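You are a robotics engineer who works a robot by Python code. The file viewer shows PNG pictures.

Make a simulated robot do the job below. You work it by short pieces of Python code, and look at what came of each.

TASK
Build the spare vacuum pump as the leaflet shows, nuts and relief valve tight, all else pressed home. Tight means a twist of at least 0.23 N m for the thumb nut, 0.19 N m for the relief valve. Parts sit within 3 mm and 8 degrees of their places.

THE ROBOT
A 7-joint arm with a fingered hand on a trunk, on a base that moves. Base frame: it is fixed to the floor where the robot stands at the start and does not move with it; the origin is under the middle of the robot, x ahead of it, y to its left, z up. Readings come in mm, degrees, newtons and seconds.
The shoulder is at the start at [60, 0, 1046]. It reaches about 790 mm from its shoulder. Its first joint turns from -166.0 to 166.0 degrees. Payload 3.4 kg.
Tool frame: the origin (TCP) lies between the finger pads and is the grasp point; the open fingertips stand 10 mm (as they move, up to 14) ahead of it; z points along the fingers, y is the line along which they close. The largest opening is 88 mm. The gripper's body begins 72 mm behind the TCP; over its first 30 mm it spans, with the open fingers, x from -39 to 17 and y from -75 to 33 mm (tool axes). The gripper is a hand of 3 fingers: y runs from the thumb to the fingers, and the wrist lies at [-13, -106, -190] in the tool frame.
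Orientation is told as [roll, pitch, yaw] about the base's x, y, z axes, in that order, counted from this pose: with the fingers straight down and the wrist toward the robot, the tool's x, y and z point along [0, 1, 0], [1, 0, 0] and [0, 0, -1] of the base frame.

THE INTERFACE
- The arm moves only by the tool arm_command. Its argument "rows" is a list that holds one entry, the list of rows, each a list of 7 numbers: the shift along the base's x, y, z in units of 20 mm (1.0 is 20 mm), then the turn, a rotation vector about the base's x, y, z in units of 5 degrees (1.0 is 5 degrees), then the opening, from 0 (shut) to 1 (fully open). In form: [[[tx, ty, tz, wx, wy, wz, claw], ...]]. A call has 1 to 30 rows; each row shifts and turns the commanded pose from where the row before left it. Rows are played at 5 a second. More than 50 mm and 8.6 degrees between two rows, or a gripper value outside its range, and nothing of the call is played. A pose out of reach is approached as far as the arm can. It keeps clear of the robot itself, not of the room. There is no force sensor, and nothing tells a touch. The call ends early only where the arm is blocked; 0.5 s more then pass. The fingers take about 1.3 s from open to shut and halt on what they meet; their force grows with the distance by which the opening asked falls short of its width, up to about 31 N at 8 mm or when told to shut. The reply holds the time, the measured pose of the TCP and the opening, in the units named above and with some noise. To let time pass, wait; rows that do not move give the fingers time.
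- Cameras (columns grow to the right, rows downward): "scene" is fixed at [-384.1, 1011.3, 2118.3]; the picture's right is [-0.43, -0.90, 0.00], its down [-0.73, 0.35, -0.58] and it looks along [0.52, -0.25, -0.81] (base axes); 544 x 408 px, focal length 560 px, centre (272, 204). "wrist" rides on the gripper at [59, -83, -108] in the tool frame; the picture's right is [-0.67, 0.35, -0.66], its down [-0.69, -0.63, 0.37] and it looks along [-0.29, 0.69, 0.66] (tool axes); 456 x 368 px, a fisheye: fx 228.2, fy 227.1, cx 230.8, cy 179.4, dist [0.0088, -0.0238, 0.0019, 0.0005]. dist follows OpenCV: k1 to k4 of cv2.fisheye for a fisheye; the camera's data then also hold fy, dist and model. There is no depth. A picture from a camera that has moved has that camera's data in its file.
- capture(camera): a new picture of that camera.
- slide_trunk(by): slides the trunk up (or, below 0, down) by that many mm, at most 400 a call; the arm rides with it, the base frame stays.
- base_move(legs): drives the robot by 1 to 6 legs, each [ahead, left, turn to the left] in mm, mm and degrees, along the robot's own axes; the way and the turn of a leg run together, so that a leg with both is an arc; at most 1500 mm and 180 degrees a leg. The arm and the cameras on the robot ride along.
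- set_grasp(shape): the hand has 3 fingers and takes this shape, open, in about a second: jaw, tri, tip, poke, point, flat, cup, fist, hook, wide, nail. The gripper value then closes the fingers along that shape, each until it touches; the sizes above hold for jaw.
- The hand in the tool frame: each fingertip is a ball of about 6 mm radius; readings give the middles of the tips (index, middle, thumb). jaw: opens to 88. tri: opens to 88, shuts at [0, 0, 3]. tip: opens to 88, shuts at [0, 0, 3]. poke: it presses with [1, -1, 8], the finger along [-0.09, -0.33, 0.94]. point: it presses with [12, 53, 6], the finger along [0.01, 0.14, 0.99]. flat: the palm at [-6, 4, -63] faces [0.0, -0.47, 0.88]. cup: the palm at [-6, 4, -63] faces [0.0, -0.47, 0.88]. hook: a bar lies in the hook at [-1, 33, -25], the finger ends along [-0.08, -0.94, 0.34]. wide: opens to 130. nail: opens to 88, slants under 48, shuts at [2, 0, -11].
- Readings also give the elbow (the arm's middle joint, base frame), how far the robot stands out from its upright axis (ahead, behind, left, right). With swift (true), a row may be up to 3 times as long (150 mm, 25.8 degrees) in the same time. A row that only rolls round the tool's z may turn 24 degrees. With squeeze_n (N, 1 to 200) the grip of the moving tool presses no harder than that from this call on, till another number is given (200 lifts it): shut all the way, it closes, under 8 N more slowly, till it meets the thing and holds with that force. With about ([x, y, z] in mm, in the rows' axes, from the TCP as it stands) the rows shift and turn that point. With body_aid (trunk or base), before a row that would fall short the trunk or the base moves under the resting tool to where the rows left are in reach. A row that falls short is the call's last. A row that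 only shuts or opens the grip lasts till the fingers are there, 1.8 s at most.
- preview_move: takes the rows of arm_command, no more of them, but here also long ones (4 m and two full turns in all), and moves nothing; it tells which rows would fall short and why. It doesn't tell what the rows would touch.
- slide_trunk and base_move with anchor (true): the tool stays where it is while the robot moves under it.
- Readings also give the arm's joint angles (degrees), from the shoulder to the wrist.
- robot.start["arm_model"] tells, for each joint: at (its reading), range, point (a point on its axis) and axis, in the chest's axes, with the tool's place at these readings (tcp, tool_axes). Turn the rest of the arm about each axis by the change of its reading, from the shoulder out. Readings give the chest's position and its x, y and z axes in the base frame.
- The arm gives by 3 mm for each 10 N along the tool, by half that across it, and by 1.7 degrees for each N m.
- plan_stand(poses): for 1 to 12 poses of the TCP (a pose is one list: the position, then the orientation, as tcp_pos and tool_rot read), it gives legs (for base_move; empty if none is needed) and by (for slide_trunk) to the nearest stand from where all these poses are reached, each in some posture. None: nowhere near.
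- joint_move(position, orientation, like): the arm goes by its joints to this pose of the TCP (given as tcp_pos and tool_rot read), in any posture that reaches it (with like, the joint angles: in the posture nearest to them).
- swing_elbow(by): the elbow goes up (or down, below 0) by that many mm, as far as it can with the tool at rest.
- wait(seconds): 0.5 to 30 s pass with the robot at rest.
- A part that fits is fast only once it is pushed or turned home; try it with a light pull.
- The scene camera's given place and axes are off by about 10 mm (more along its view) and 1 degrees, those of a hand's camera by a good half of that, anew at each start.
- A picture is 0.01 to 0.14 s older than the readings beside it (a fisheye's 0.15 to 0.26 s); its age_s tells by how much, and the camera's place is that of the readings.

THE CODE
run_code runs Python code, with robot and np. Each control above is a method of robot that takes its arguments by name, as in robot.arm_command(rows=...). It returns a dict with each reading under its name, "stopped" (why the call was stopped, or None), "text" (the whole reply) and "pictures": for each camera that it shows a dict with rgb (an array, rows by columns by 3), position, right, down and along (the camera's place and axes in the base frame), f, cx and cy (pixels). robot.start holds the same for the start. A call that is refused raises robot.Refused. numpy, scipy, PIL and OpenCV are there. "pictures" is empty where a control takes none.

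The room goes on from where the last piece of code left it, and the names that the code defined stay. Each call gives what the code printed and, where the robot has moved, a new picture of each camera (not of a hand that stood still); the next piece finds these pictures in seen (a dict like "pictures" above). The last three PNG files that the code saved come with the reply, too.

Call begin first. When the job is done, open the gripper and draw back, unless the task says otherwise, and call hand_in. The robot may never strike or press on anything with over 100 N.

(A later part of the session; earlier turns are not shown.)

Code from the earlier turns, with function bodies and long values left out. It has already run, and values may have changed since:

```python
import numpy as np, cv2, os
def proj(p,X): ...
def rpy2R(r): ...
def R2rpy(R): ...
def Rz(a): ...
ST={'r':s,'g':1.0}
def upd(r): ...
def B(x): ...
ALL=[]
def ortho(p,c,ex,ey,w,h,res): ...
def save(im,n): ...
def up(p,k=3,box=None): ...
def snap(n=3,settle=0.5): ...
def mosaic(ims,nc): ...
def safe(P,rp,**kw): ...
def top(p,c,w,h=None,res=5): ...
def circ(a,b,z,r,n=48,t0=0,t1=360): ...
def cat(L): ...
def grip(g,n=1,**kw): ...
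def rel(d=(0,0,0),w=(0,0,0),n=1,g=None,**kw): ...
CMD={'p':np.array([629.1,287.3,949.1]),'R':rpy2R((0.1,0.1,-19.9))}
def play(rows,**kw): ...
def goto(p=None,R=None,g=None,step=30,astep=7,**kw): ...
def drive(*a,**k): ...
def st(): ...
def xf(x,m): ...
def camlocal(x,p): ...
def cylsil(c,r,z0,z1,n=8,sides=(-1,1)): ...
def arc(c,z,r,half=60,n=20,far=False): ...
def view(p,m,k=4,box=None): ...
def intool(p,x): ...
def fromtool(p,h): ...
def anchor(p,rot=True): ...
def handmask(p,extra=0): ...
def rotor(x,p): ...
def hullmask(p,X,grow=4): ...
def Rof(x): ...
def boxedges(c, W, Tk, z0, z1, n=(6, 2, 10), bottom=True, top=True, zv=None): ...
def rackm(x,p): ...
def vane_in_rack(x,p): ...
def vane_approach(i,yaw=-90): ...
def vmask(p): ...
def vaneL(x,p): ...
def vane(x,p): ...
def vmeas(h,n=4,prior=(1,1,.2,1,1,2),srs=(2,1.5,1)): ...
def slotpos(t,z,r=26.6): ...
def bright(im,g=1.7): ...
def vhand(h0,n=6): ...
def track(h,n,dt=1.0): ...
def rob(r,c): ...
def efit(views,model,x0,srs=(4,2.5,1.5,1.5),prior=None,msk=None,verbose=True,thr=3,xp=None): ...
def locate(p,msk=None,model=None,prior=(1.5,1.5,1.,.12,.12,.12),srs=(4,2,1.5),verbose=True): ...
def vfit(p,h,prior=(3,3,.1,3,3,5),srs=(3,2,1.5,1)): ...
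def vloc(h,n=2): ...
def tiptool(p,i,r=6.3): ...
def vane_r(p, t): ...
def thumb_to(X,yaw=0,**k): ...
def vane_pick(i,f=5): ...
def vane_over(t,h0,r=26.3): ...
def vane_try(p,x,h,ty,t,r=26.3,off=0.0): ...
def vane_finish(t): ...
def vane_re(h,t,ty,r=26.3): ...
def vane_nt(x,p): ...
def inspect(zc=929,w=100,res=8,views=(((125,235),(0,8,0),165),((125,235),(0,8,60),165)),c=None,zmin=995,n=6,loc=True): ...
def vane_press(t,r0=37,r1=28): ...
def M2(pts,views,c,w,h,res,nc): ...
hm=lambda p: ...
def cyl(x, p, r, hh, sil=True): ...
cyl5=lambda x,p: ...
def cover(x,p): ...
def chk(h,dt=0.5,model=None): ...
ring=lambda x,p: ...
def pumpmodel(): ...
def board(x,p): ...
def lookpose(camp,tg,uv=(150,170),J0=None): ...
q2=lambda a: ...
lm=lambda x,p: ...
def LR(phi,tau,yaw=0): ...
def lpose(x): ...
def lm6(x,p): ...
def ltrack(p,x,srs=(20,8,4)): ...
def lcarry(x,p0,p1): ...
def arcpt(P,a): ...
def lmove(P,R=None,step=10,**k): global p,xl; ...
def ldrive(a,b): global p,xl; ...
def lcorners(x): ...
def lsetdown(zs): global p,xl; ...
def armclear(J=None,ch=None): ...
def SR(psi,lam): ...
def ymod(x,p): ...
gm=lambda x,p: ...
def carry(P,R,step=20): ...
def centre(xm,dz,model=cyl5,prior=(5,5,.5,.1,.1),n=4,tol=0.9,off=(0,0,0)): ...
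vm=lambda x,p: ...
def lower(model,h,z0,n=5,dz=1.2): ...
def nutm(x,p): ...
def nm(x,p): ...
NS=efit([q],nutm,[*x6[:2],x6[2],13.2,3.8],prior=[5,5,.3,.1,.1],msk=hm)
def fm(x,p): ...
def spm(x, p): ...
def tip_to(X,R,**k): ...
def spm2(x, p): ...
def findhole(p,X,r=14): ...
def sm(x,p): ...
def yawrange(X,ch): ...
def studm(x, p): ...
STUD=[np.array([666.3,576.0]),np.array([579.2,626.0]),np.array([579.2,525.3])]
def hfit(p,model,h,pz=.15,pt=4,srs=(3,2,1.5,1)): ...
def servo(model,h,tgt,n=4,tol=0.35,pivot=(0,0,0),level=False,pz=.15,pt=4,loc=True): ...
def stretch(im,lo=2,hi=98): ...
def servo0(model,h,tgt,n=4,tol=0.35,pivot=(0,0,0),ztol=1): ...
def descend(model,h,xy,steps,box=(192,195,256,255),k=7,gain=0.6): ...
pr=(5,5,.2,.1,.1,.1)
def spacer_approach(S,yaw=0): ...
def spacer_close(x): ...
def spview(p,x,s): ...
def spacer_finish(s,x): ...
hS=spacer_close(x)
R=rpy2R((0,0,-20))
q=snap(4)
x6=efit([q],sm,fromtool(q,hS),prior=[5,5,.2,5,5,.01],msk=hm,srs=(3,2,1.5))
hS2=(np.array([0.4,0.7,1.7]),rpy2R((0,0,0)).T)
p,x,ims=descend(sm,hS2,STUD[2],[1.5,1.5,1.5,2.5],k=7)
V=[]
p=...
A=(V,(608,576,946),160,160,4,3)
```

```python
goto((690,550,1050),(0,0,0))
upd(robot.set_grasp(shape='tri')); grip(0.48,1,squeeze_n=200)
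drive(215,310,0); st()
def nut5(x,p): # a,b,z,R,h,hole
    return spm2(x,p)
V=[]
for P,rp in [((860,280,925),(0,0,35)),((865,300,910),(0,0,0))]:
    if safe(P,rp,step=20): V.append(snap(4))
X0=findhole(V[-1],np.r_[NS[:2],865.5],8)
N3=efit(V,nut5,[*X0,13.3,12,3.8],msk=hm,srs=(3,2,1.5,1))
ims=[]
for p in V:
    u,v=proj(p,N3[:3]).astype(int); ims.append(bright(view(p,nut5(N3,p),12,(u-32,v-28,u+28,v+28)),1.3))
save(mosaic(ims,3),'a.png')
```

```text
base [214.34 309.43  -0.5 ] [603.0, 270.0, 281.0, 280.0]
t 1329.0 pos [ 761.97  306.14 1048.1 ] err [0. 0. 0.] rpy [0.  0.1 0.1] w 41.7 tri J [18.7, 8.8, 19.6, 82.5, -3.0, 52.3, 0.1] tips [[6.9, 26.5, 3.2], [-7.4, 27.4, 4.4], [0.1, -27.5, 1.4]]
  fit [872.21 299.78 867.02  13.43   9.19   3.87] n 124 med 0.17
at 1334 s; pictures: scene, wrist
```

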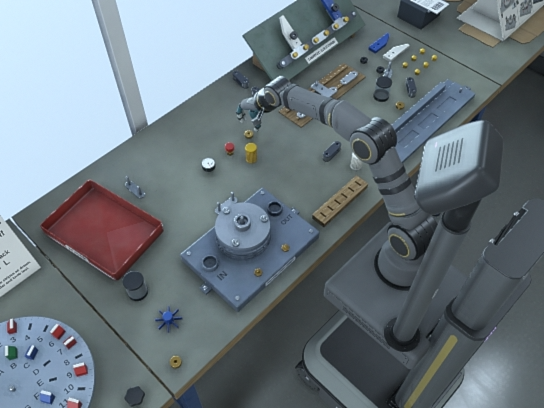

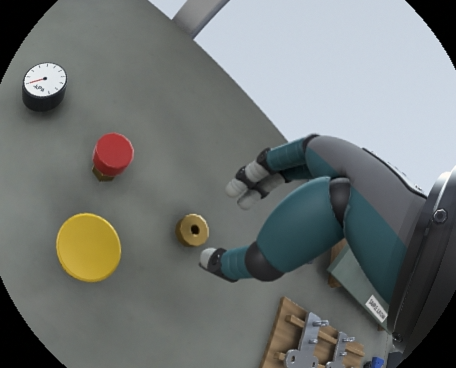

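```python
def side(p,X,w=40,h=30,res=14):
    d=p['position']-X; ex=np.cross([0,0,1],d); ex/=np.linalg.norm(ex)
    return ortho(p,X,ex,[0,0,-1],w,h,res), np.degrees(np.arctan2(d[2],np.hypot(*d[:2]))),np.linalg.norm(d)
out=[]
for k in range(240,len(ALL)):
    q_=ALL[k]
    for X in (np.array([1091.2,551.8,859.]),np.array([872.2,299.8,859]),np.array([616.9,-124.4,859])):
        if X[0]>1000 and k>270: continue
        if 800<X[0]<900 and k<280: continue
        uv=proj(q_,X); d=q_['position']-X
        if 25<uv[0]<430 and 25<uv[1]<340 and handmask(q_)[int(uv[1]),int(uv[0])] and np.linalg.norm(d)<260:
            out.append((np.degrees(np.arctan2(d[2],np.hypot(*d[:2]))),k,X))
out.sort(key=lambda t:t[0]); print([(round(o[0]),o[1],o[2][0]) for o in out[:20]])
ims=[]
for e,k,X in out[:12:2]:
    q_=ALL[k]; u,v=proj(q_,X).astype(int); m=cat([circ(*X[:2],866,13.3),arc(q_['position']-X,0,13.3,80)[0:2]][:1]+[circ(*X[:2],851.5,13.3)])
    ims.append(bright(view(q_,m,12,(u-24,v-24,u+24,v+24)),1.6))
save(mosaic(ims,3),'a.png')
```

```text
[(38, 366, np.float64(616.9)), (38, 365, np.float64(616.9)), (38, 367, np.float64(616.9)), (39, 364, np.float64(616.9)), (39, 380, np.float64(616.9)), (39, 381, np.float64(616.9)), (39, 379, np.float64(616.9)), (39, 378, np.float64(616.9)), (39, 376, np.float64(616.9)), (40, 377, np.float64(616.9)), (40, 375, np.float64(616.9)), (40, 253, np.float64(1091.2)), (40, 369, np.float64(616.9)), (40, 370, np.float64(616.9)), (40, 371, np.float64(616.9)), (40, 372, np.float64(616.9)), (40, 373, np.float64(616.9)), (40, 374, np.float64(616.9)), (41, 363, np.float64(616.9)), (43, 368, np.float64(616.9))]
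at 1334 s; pictures: a.png
```

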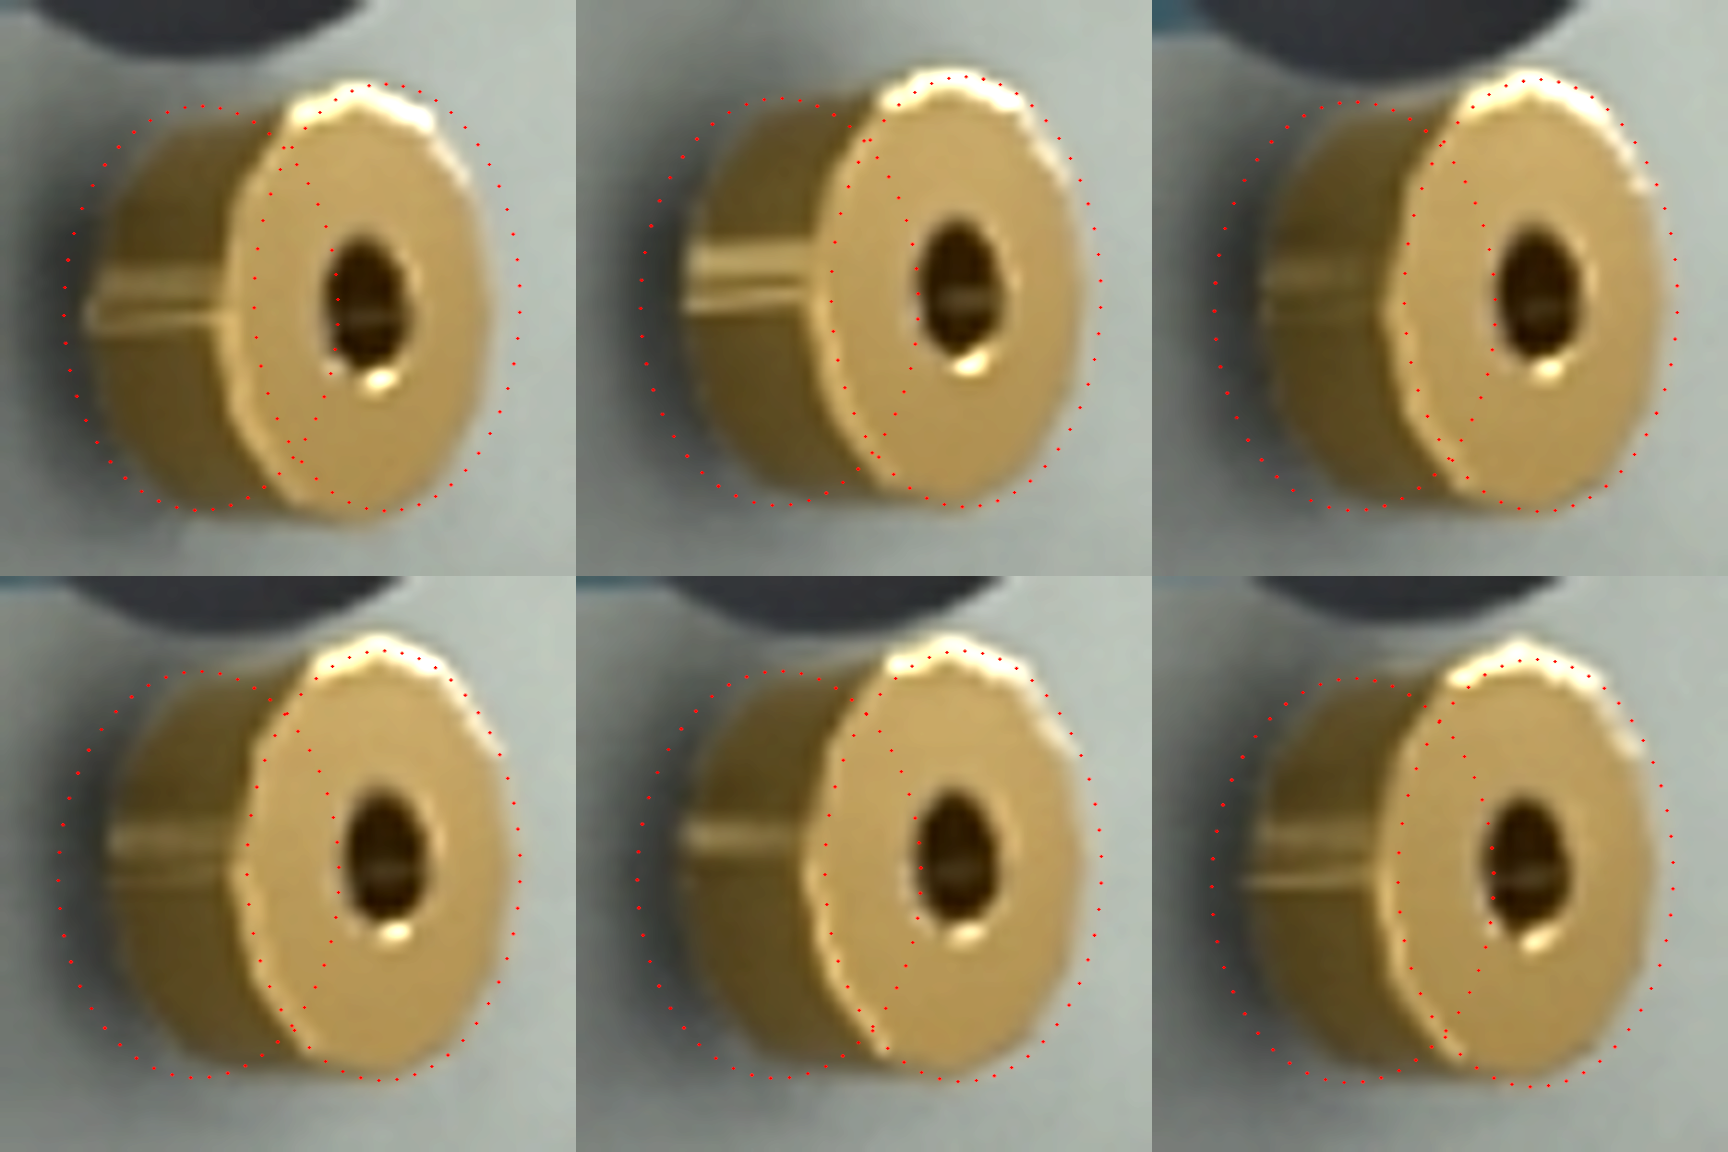

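```python
N1=efit([ALL[k] for k in (347,349,363,366,369,379)],nut5,[616.9,-124.4,865,13.4,10.5,3.8],msk=hm,srs=(3,2,1.5,1))
NZ=865.4
p=V[-1]; x=efit([p],nut5,[*N3[:2],NZ,13.4,10.3,3.85],prior=pr,msk=hm,srs=(3,2,1.5,1)); anchor(p,False)
goto((x[0],x[1],876),step=10)
p,x=centre(x,-5.0,model=nut5,prior=pr,tol=0.7,off=(0,-0.7,0))
save(bright(view(p,nut5(x,p),8,(170,170,290,290)),1.3),'a.png'); st()
```

```text
fit [ 619.44 -130.7   858.72   14.15    9.7     4.23] n 236 med 0.27
  fit [873.32 299.09 865.41  13.43  10.26   3.94] n 68 med 0.2
  part [872.52 299.23 865.39] d [ -0.79   0.6  -11.2 ] tips [[6.9, 26.5, 3.2], [0.1, -27.5, 1.4]]
  part [874.02 299.72 865.38] d [ 1.2  -1.06 -1.93] tips [[6.9, 26.5, 3.2], [0.1, -27.5, 1.4]]
  part [873.42 298.61 865.36] d [ 0.32 -0.72 -0.46] tips [[6.9, 26.5, 3.2], [0.1, -27.5, 1.4]]
  part [873.26 298.95 865.36] d [0.11 0.38 0.03] tips [[6.9, 26.5, 3.2], [0.1, -27.5, 1.4]]
t 1339.6 pos [872.78 298.98 863.  ] err [-0.89  0.63 -0.01] rpy [-0.1  0.1  0. ] w 41.9 tri J [6.0, 39.6, 6.5, 72.4, -4.7, 31.3, 0.3] tips [[6.9, 26.5, 3.2], [-7.4, 27.4, 4.4], [0.1, -27.5, 1.4]]
at 1340 s; pictures: scene, wrist, a.png
```

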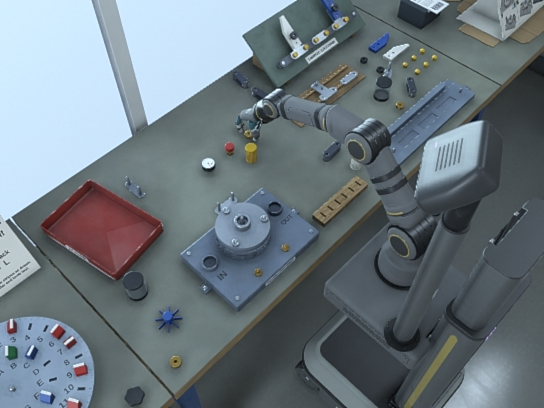

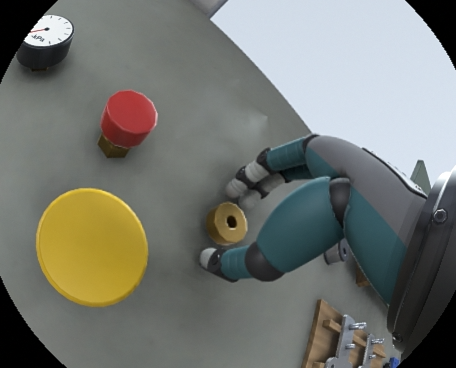

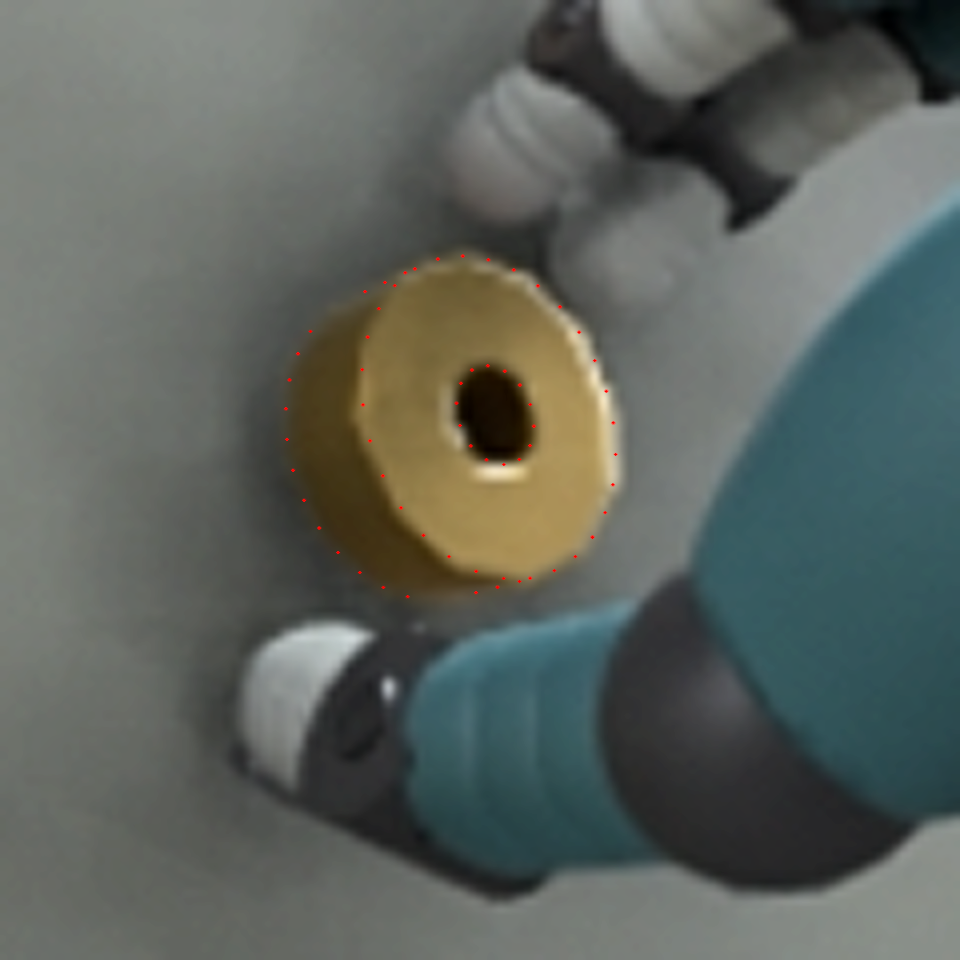

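```python
def nm(x,p):
    c=camlocal(x,p); return xf(x,cat([circ(0,0,0,13.45,36),circ(0,0,0,3.9,14),arc(c,-10.3,13.45,65,14),cylsil(c,13.45,-9.5,-1,4)]))
def nut_close(x,sq=10):
    grip(0.36,2); grip(0.0,1,squeeze_n=sq); grip(0.0,3)
    p=snap(3); x5=efit([p],nm,[x[0],x[1],x[2],0,0,0],prior=[5,5,.2,3,3,.01],msk=hm,srs=(5,3,2,1.5))
    h=intool(p,x5); print(h[0], p['tips'].tolist(),p['fp'])
    rel((0,0,14),n=3)
    for i in range(3):
        q=snap(3,0.8); x6=efit([q],nm,fromtool(q,h),prior=[5,5,.2,5,5,.01],msk=hm,srs=(4,2,1.5),verbose=False); h2=intool(q,x6); print(h2[0],x6[3:5],q['tips'].tolist(),q['w'])
    save(bright(np.hstack([view(p,nm(x5,p),9,(185,175,285,280)),view(q,nm(x6,q),9,(185,175,285,280))]),1.5),'a.png')
    return h2
hN=nut_close(x)
```

```text
fit [874.52 298.72 865.28  -1.96   1.17   0.  ] n 34 med 0.18
[-0.01  1.69 -2.45] [[6.9, 15.1, 2.9], [-6.4, 14.6, 3.3], [-0.3, -16.5, 2.4]] [872.82 298.72 862.83]
[-0.17  1.8  -2.36] [-3.66  1.31] [[6.9, 15.1, 2.9], [-6.4, 14.6, 3.3], [-0.3, -16.5, 2.4]] 21.4
[-0.15  1.78 -2.36] [-3.47  1.46] [[6.9, 15.1, 2.9], [-6.4, 14.6, 3.3], [-0.3, -16.5, 2.4]] 21.4
[-0.14  1.78 -2.36] [-3.21  1.35] [[6.9, 15.1, 2.9], [-6.4, 14.6, 3.3], [-0.3, -16.5, 2.4]] 21.4
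at 1347 s; pictures: scene, wrist, a.png
```

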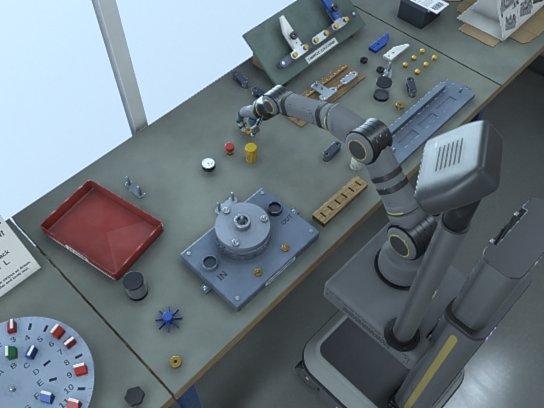

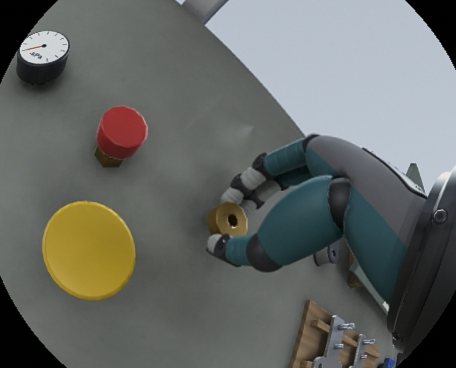

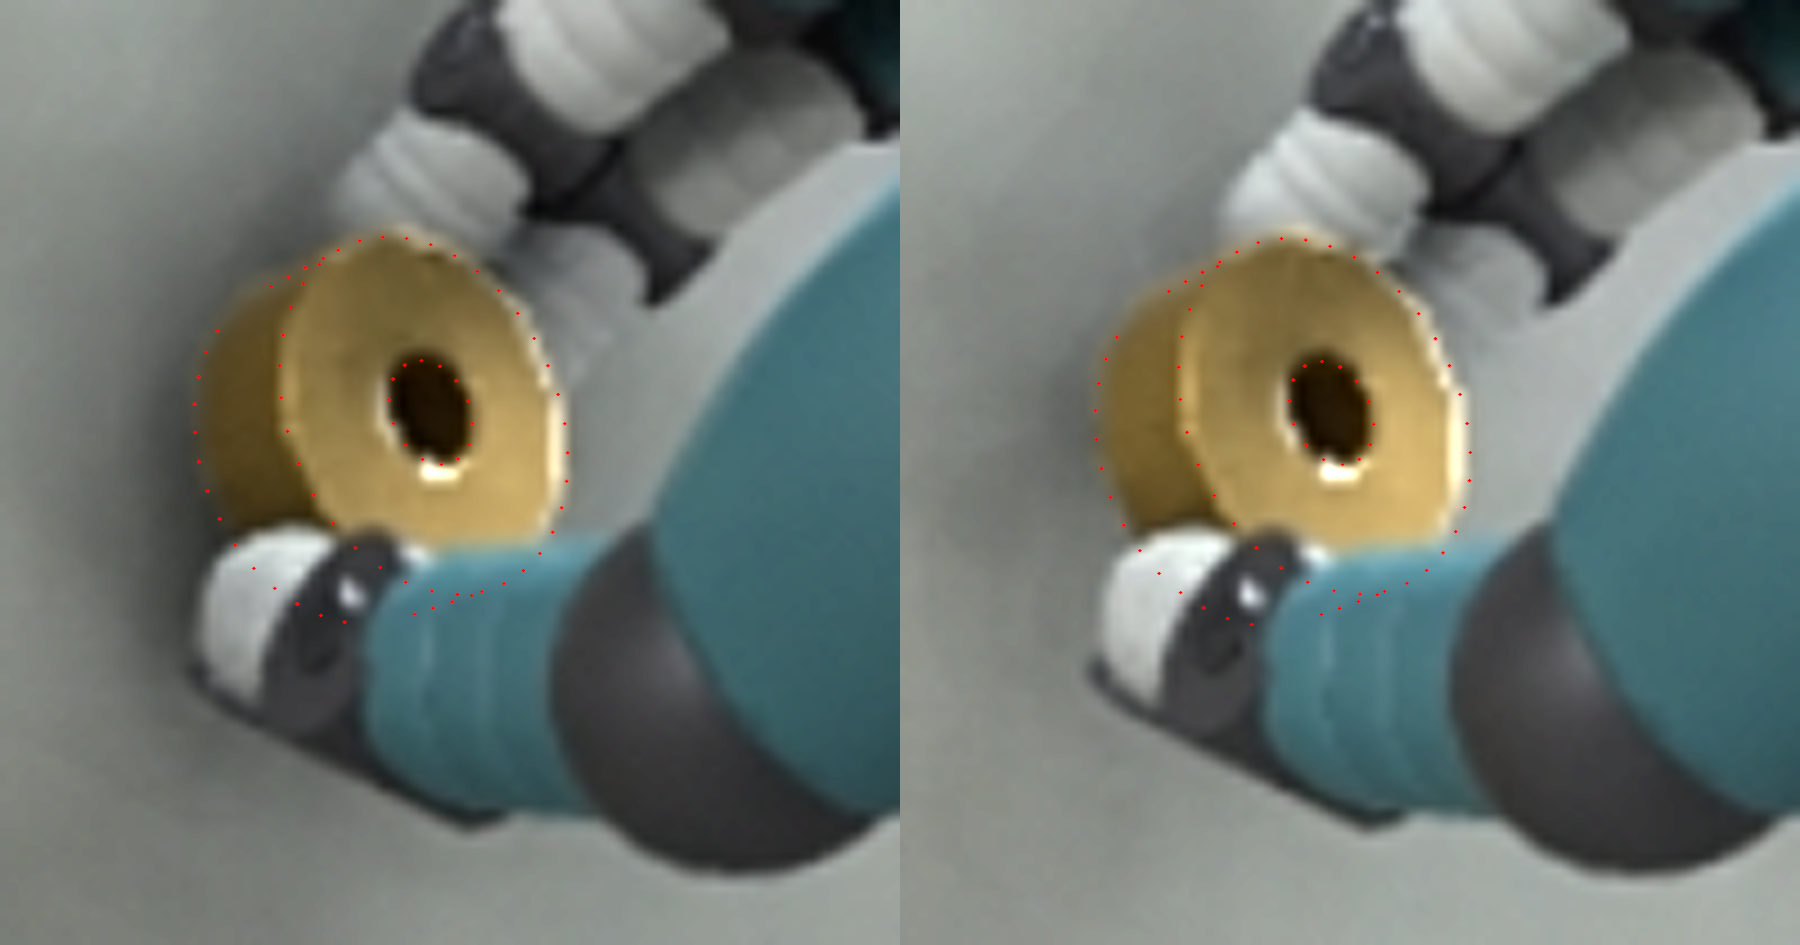

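```python
goto((860,300,950),step=15); goto((740,305,1040),step=20)
drive(140,570,0)
STUD=[np.array([666.5,576.0]),np.array([579.2,626.1]),np.array([579.2,525.4])]
R=rpy2R((0,0,80))
print(safe(np.r_[STUD[1],1020],R,step=20,astep=6)); st()
q=snap(4); x6=efit([q],nm,fromtool(q,hN),prior=[5,5,.2,5,5,.01],msk=hm,srs=(3,2,1.5)); print(intool(q,x6)[0],q['tips'].tolist(),q['w'])
hN2=(np.array([0.2,1.25,-2.9]),rpy2R((0,0,0)).T)
goto(np.r_[STUD[1],982],R,step=12)
p,x=servo0(nm,hN2,(*STUD[1],971.5),tol=0.3)
def nutview(p,x,s,n='a.png'):
    save(np.hstack([bright(view(p,cat([nm(x,p),studm(np.r_[s,954.4,3.4],p),circ(*s,946.5,9.8,24)]),10,(175,180,265,270)),1.4),bright(up(p,10,(175,180,265,270)),1.4)]),n)
nutview(p,x,STUD[1]); st()
```

```text
base [140.48 571.6   -0.9 ] [572.0, 280.0, 272.0, 269.0]
True
t 1357.1 pos [ 579.61  625.64 1019.8 ] err [ 0.41 -0.46 -0.2 ] rpy [ 0.1 -0.1 80.1] w 22.9 tri J [13.6, 6.8, 7.1, 89.8, 36.6, 83.3, -91.7] tips [[7.4, 15.8, 3.2], [-6.9, 15.2, 2.9], [0.0, -17.3, 2.0]]
  fit [ 579.2   627.92 1022.42   -1.65   -0.9    80.16] n 39 med 0.2
[ 0.54  2.26 -2.33] [[6.3, 16.4, 3.0], [-6.9, 15.2, 2.9], [0.0, -17.3, 2.0]] 22.8
  d [  0.79  -0.64 -12.61]
  d [-0.02 -0.28 -1.36]
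  d [-0.26  0.26 -0.96]
  d [0.24 0.3  0.85]
t 1362.8 pos [579.65 626.05 967.4 ] err [-0.11  0.6  -0.14] rpy [-0.1  0.2 80. ] w 22.7 tri J [13.7, 7.7, 7.1, 98.3, 37.2, 75.6, -97.6] tips [[6.3, 16.4, 3.0], [-6.9, 15.2, 2.9], [0.0, -17.3, 2.0]]
at 1363 s; pictures: scene, wrist, a.png
```

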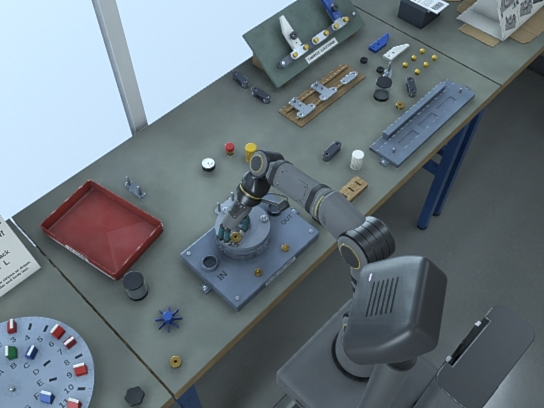

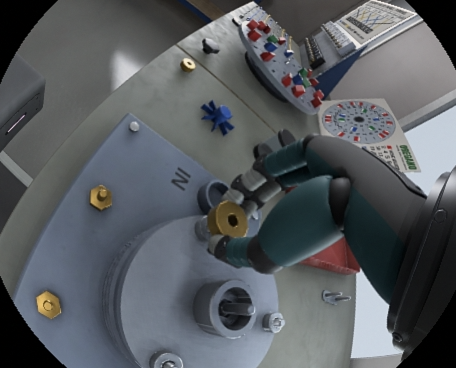

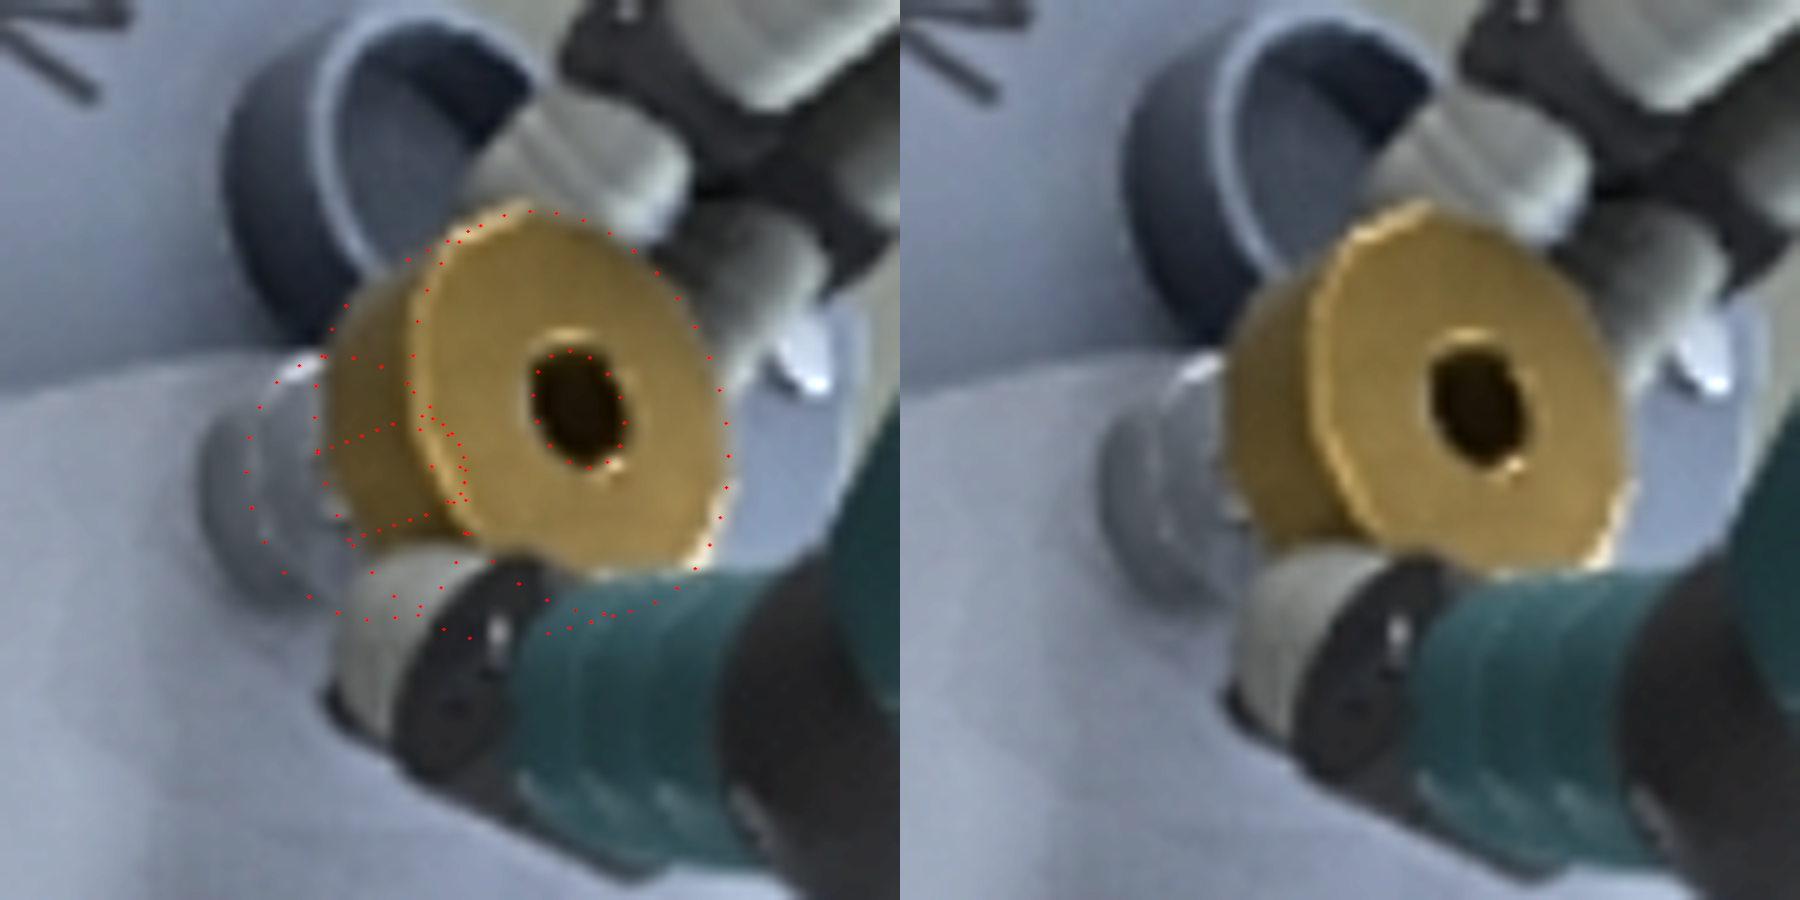

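```python
hN2=(np.array([0.55,1.55,-2.9]),rpy2R((0,0,0)).T)
p,x=servo0(nm,hN2,(*STUD[1],970.6),tol=0.3,n=3)
def nutsteps(s,steps,h,corr=0.5):
    ims=[]; d=np.zeros(2)
    for dz in steps:
        rel((*d,-dz)); p=snap(2); locate(p,hullmask(p,nm(fromtool(p,h),p)[0]),verbose=False); x0=fromtool(p,h); x=hfit(p,nm,h,pz=.1,pt=4)
        print('  ',x0[:3],'cmdz',round(CMD['p'][2],1),'h',intool(p,x)[0],'tilt',x[3:5],p['tips'].tolist(),p['w']); ims.append(bright(view(p,nm(x0,p),5,(175,180,265,270)),1.4))
        d=corr*(s-x0[:2]); d=d if np.hypot(*d)>0.2 else np.zeros(2)
    save(mosaic(ims,4),'a.png'); return p,x0
p,x=nutsteps(STUD[1],[1,1,1,1,1,1],hN2)
```

```text
d [ 0.55 -0.03 -0.1 ]
  d [ 0.9  -0.62 -0.81]
  d [-0.55 -0.54  0.7 ]
   [579.72 626.66 969.88] cmdz 965.8 h [ 0.4   1.29 -2.88] tilt [-1.76 -1.73] [[6.3, 16.4, 3.0], [-6.9, 15.2, 2.9], [0.0, -17.3, 2.0]] 22.7
   [579.92 626.42 968.27] cmdz 964.8 h [ 0.44  1.31 -2.88] tilt [-1.18 -1.14] [[6.3, 16.4, 3.0], [-6.9, 15.2, 2.9], [0.0, -17.3, 2.0]] 22.7
   [579.24 626.68 967.07] cmdz 963.8 h [ 0.45  1.28 -2.88] tilt [-2.13 -1.78] [[6.3, 16.4, 3.0], [-7.9, 15.3, 3.3], [0.0, -17.3, 2.0]] 22.5
   [579.16 626.23 965.87] cmdz 962.8 h [ 0.14  1.36 -2.89] tilt [-3.26 -1.65] [[6.7, 15.8, 3.1], [-7.9, 15.3, 3.3], [-0.6, -17.4, 2.1]] 22.3
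   [579.42 626.45 965.24] cmdz 961.8 h [ 0.13  1.58 -2.89] tilt [-1.49 -0.86] [[6.7, 15.8, 3.1], [-7.9, 15.3, 3.3], [-0.6, -17.4, 2.1]] 21.4
   [579.41 626.43 964.91] cmdz 960.8 h [-0.02  1.92 -2.88] tilt [0.9  1.23] [[6.7, 15.8, 3.1], [-7.9, 15.3, 3.3], [0.1, -17.0, 1.7]] 21.5
at 1372 s; pictures: scene, wrist, a.png
```

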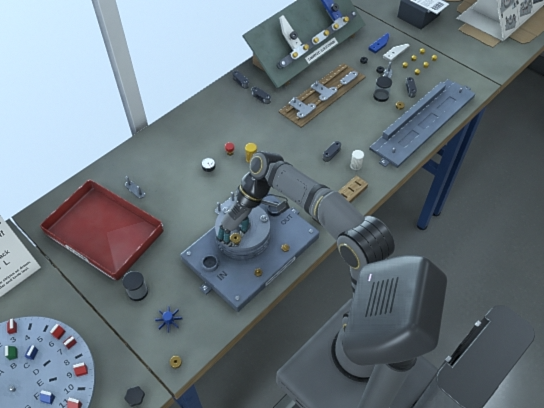

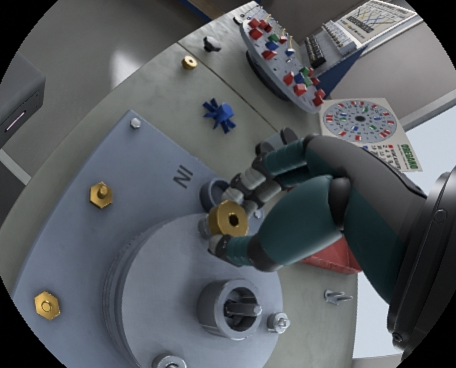

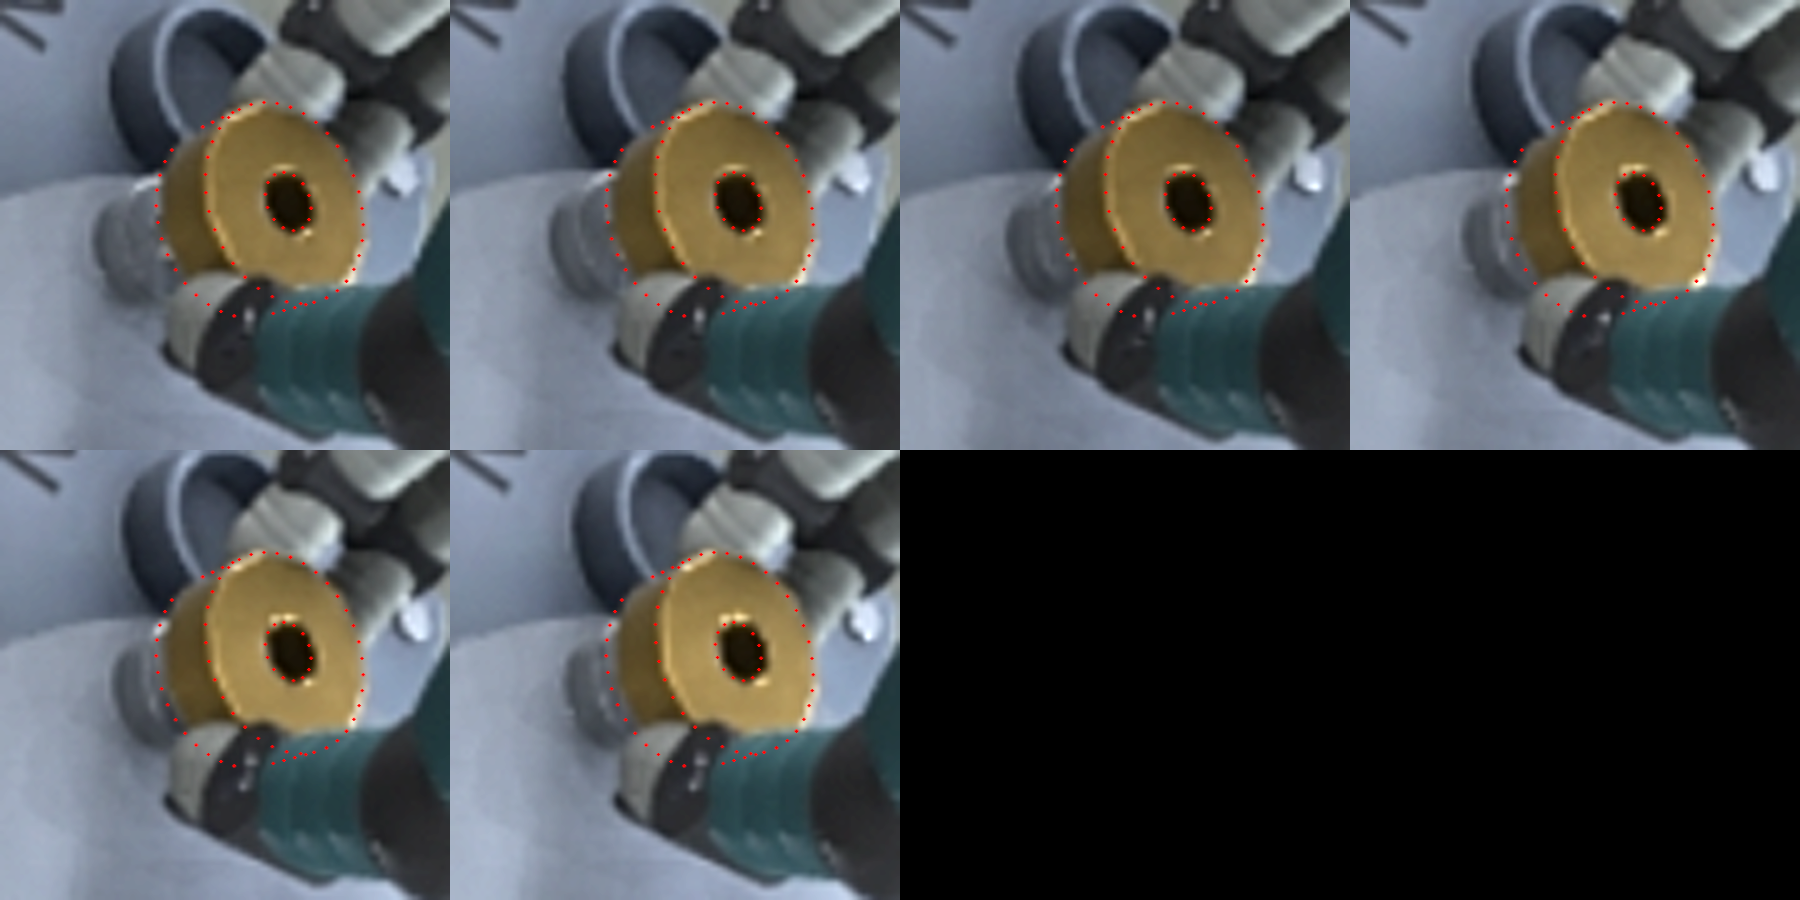

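```python
def twist(dyaw,dz=0.,h=(0.3,1.4,0),astep=8,**kw):
    n=int(np.ceil(abs(dyaw)/astep)); R0_=CMD['R'].copy(); c=CMD['p']+R0_@np.array(h,float); rows=[]; P0=CMD['p'].copy()
    for i in range(1,n+1):
        Ri=Rz(dyaw*i/n)@R0_; Pi=c-Ri@np.array(h,float)+[0,0,dz*i/n]
        rows.append(list(map(float,[*(B(Pi-P0)/20),0,0,dyaw/n/5,ST['g']]))); P0=Pi
    return play(rows,**kw)
def onstud(s,z0,model=None,n=3,show=None,loc=True):
    model=model or nm
    p=snap(n); x0=np.r_[s,z0,0,0,0]
    if loc: locate(p,hullmask(p,model(x0,p)[0]),verbose=False)
    x=efit([p],model,x0,prior=[.12,.12,3,.5,.5,.01],msk=hm,srs=(4,2.5,1.5,1),verbose=False)
    xf_=efit([p],model,x,prior=[3,3,.05,4,4,.01],msk=hm,srs=(2,1.5,1),verbose=False)
    h=intool(p,xf_)[0]
    print(f"  yaw {R2rpy(p['fR'])[2]:.0f} z {x[2]:.2f} lat {xf_[:2]-s} tilt {xf_[3:5]} h {h} cmdz {CMD['p'][2]:.1f} w {p['w']}",p['tips'].tolist())
    if show is not None: show.append(bright(view(p,model(x,p),5,(175,180,265,270)),1.4))
    return p,x,h
ims=[]; p,x,h=onstud(STUD[1],965.6,show=ims)
for k in range(4):
    twist(-40,-0.15); p,x,h=onstud(STUD[1],x[2],show=ims)
save(mosaic(ims,3),'a.png'); st()
```

```text
yaw 80 z 966.12 lat [0.21 0.05] tilt [ 1.34 -0.24] h [ 0.68  1.33 -4.17] cmdz 960.8 w 21.8 [[6.7, 15.8, 3.1], [-7.9, 15.3, 3.3], [0.1, -17.0, 1.7]]
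  yaw 40 z 965.87 lat [ 0.21 -0.36] tilt [-1.96 -1.14] h [ 1.02  1.42 -4.04] cmdz 960.7 w 21.7 [[6.7, 15.8, 3.1], [-7.9, 15.3, 3.3], [-0.8, -16.5, 2.0]]
  yaw 0 z 966.23 lat [-0.18 -0.29] tilt [-3.88  1.29] h [ 1.32  0.97 -4.56] cmdz 960.5 w 21.6 [[6.7, 15.8, 3.1], [-7.9, 15.3, 3.3], [-0.2, -17.4, 2.2]]
  yaw -40 z 966.92 lat [-0.41 -0.37] tilt [-3.42  0.32] h [ 1.42  0.42 -5.51] cmdz 960.4 w 21.7 [[6.7, 15.8, 3.1], [-7.9, 15.3, 3.3], [0.4, -15.6, 2.4]]
  yaw -80 z 966.62 lat [-0.21  0.03] tilt [-0.51 -3.84] h [ 0.68  0.09 -5.7 ] cmdz 960.2 w 21.7 [[6.7, 15.8, 3.1], [-7.9, 15.3, 3.3], [0.4, -15.6, 2.4]]
t 1380.4 pos [577.89 627.03 960.6 ] err [-1.71  0.25  0.39] rpy [  0.   -0.3 -80. ] w 21.7 tri J [90.6, -31.5, 96.7, 97.7, -6.1, 76.2, 88.4] tips [[6.7, 15.8, 3.1], [-7.9, 15.3, 3.3], [0.4, -15.6, 2.4]]
at 1380 s; pictures: scene, wrist, a.png
```

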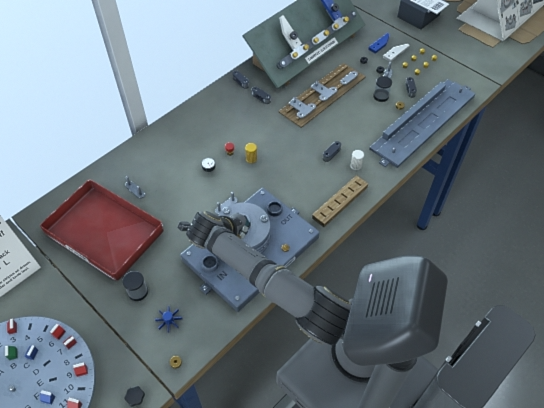

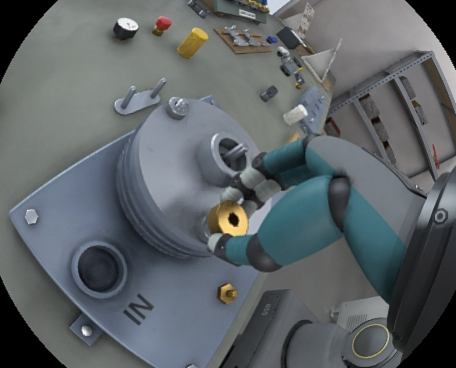

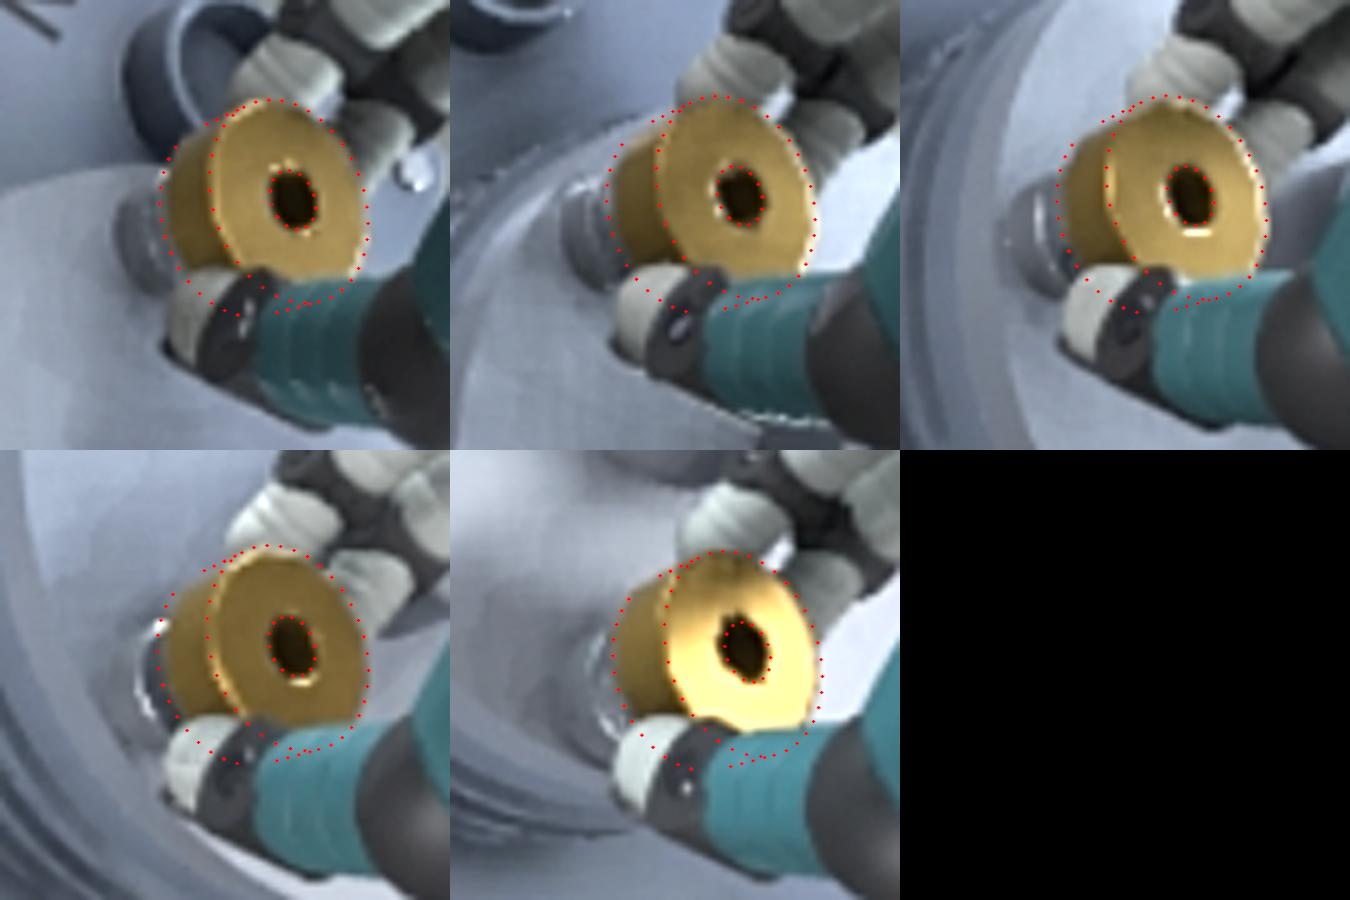

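```python
print(armclear(), ST['r']['elbow'])
ims=[]
for k in range(3):
    rel((0,0,1.3)); p,x,h=onstud(STUD[1],x[2],show=ims)
save(mosaic(ims,3),'a.png'); st()
```

```text
{'house': 121, 'hub': 114, 'studR': 169, 'sockO': 247, 'white': 476, 'link': 492, 'table': 201, 'plate': 164} [-27.8, 750.4, 1176.1]
  yaw -80 z 966.63 lat [-0.04 -0.02] tilt [-0.77 -2.44] h [ 0.82  0.16 -5.34] cmdz 961.5 w 21.7 [[6.7, 15.8, 3.1], [-7.9, 15.3, 3.3], [0.4, -15.6, 2.4]]
  yaw -80 z 966.86 lat [-0.33  0.2 ] tilt [-0.75 -4.15] h [ 0.81  0.08 -4.95] cmdz 962.8 w 21.6 [[6.7, 15.8, 3.1], [-7.9, 15.3, 3.3], [0.4, -15.6, 2.4]]
  yaw -80 z 966.77 lat [-0.13  0.08] tilt [-0.33 -2.86] h [ 0.74  0.25 -4.48] cmdz 964.1 w 21.8 [[7.7, 15.9, 2.3], [-7.9, 15.3, 3.3], [0.4, -15.6, 2.4]]
t 1383.3 pos [578.1  626.74 963.5 ] err [-1.5  -0.04 -0.61] rpy [ -0.1  -0.3 -79.9] w 21.8 tri J [90.3, -31.4, 96.3, 97.7, -6.2, 76.4, 88.3] tips [[7.7, 15.9, 2.3], [-7.9, 15.3, 3.3], [0.4, -15.6, 2.4]]
at 1383 s; pictures: scene, wrist, a.png
```

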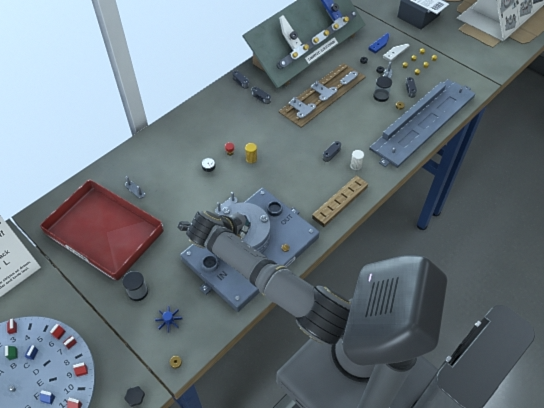

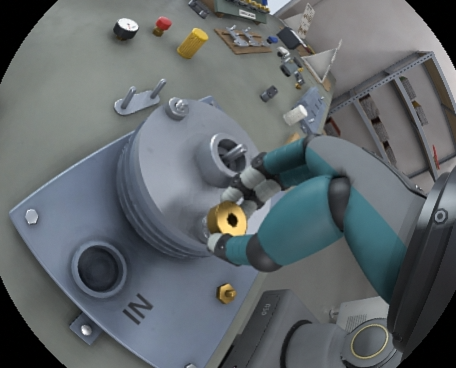

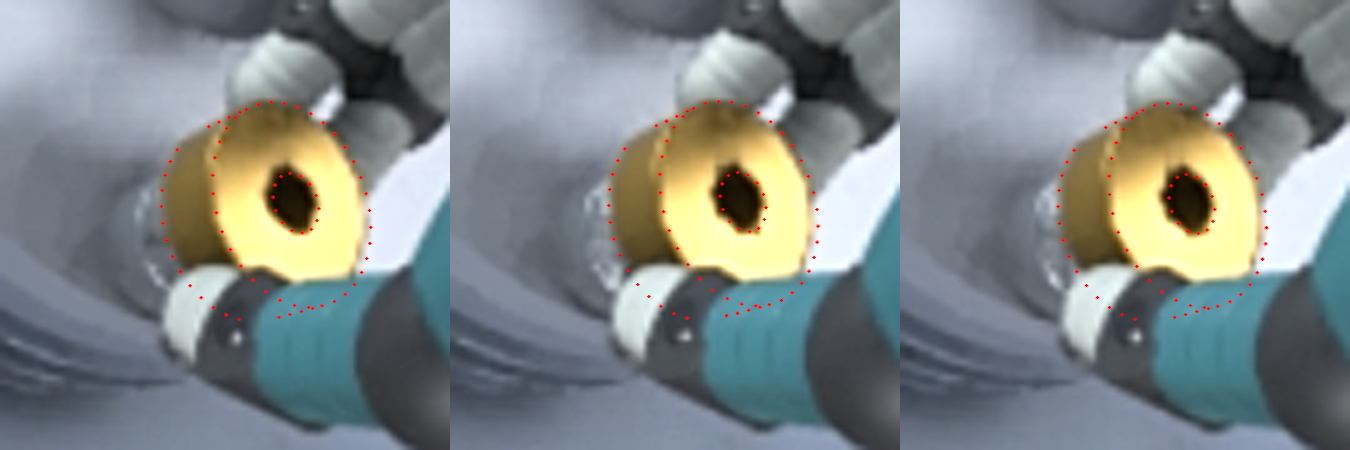

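```python
rel((0,0,-1.5)); grip(0.30,2); grip(0.44,3)
ims=[]; p,x,h=onstud(STUD[1],x[2],show=ims); V=[p]
for k in range(2):
    twist(80,0,h=(0.3,0.8,0)); p,x,h=onstud(STUD[1],x[2],show=ims); V.append(p)
xx=efit(V,nm,x,prior=[3,3,3,5,5,.01],msk=hm,srs=(2,1.5,1))
save(mosaic(ims,3),'a.png'); st()
```

```text
yaw -80 z 966.55 lat [ 0.53 -0.4 ] tilt [ 0.52 -0.69] h [ 0.76  0.89 -3.29] cmdz 962.6 w 39.3 [[7.8, 24.4, 2.1], [-8.0, 26.5, 3.9], [-0.8, -25.6, 1.8]]
  yaw -0 z 965.98 lat [ 0.03 -0.1 ] tilt [-1.59 -0.73] h [-0.05  1.08 -2.77] cmdz 962.6 w 39.3 [[7.8, 24.4, 2.1], [-8.0, 26.5, 3.9], [-0.8, -25.6, 1.8]]
  yaw 80 z 965.49 lat [ 0.14 -0.04] tilt [ 0.56 -0.46] h [ 0.13  0.71 -2.02] cmdz 962.6 w 39.3 [[7.8, 24.4, 2.1], [-8.0, 26.5, 3.9], [-0.8, -25.6, 1.8]]
  fit [579.26 625.76 965.94   0.38  -2.01  -0.  ] n 199 med 0.29
t 1392.6 pos [579.34 626.91 961.5 ] err [-0.85  1.71 -1.11] rpy [-0.1  0.1 80.1] w 39.3 tri J [8.7, 7.9, 1.7, 98.8, 38.2, 75.3, -98.5] tips [[7.8, 24.4, 2.1], [-8.0, 26.5, 3.9], [-0.8, -25.6, 1.8]]
at 1393 s; pictures: scene, wrist, a.png
```

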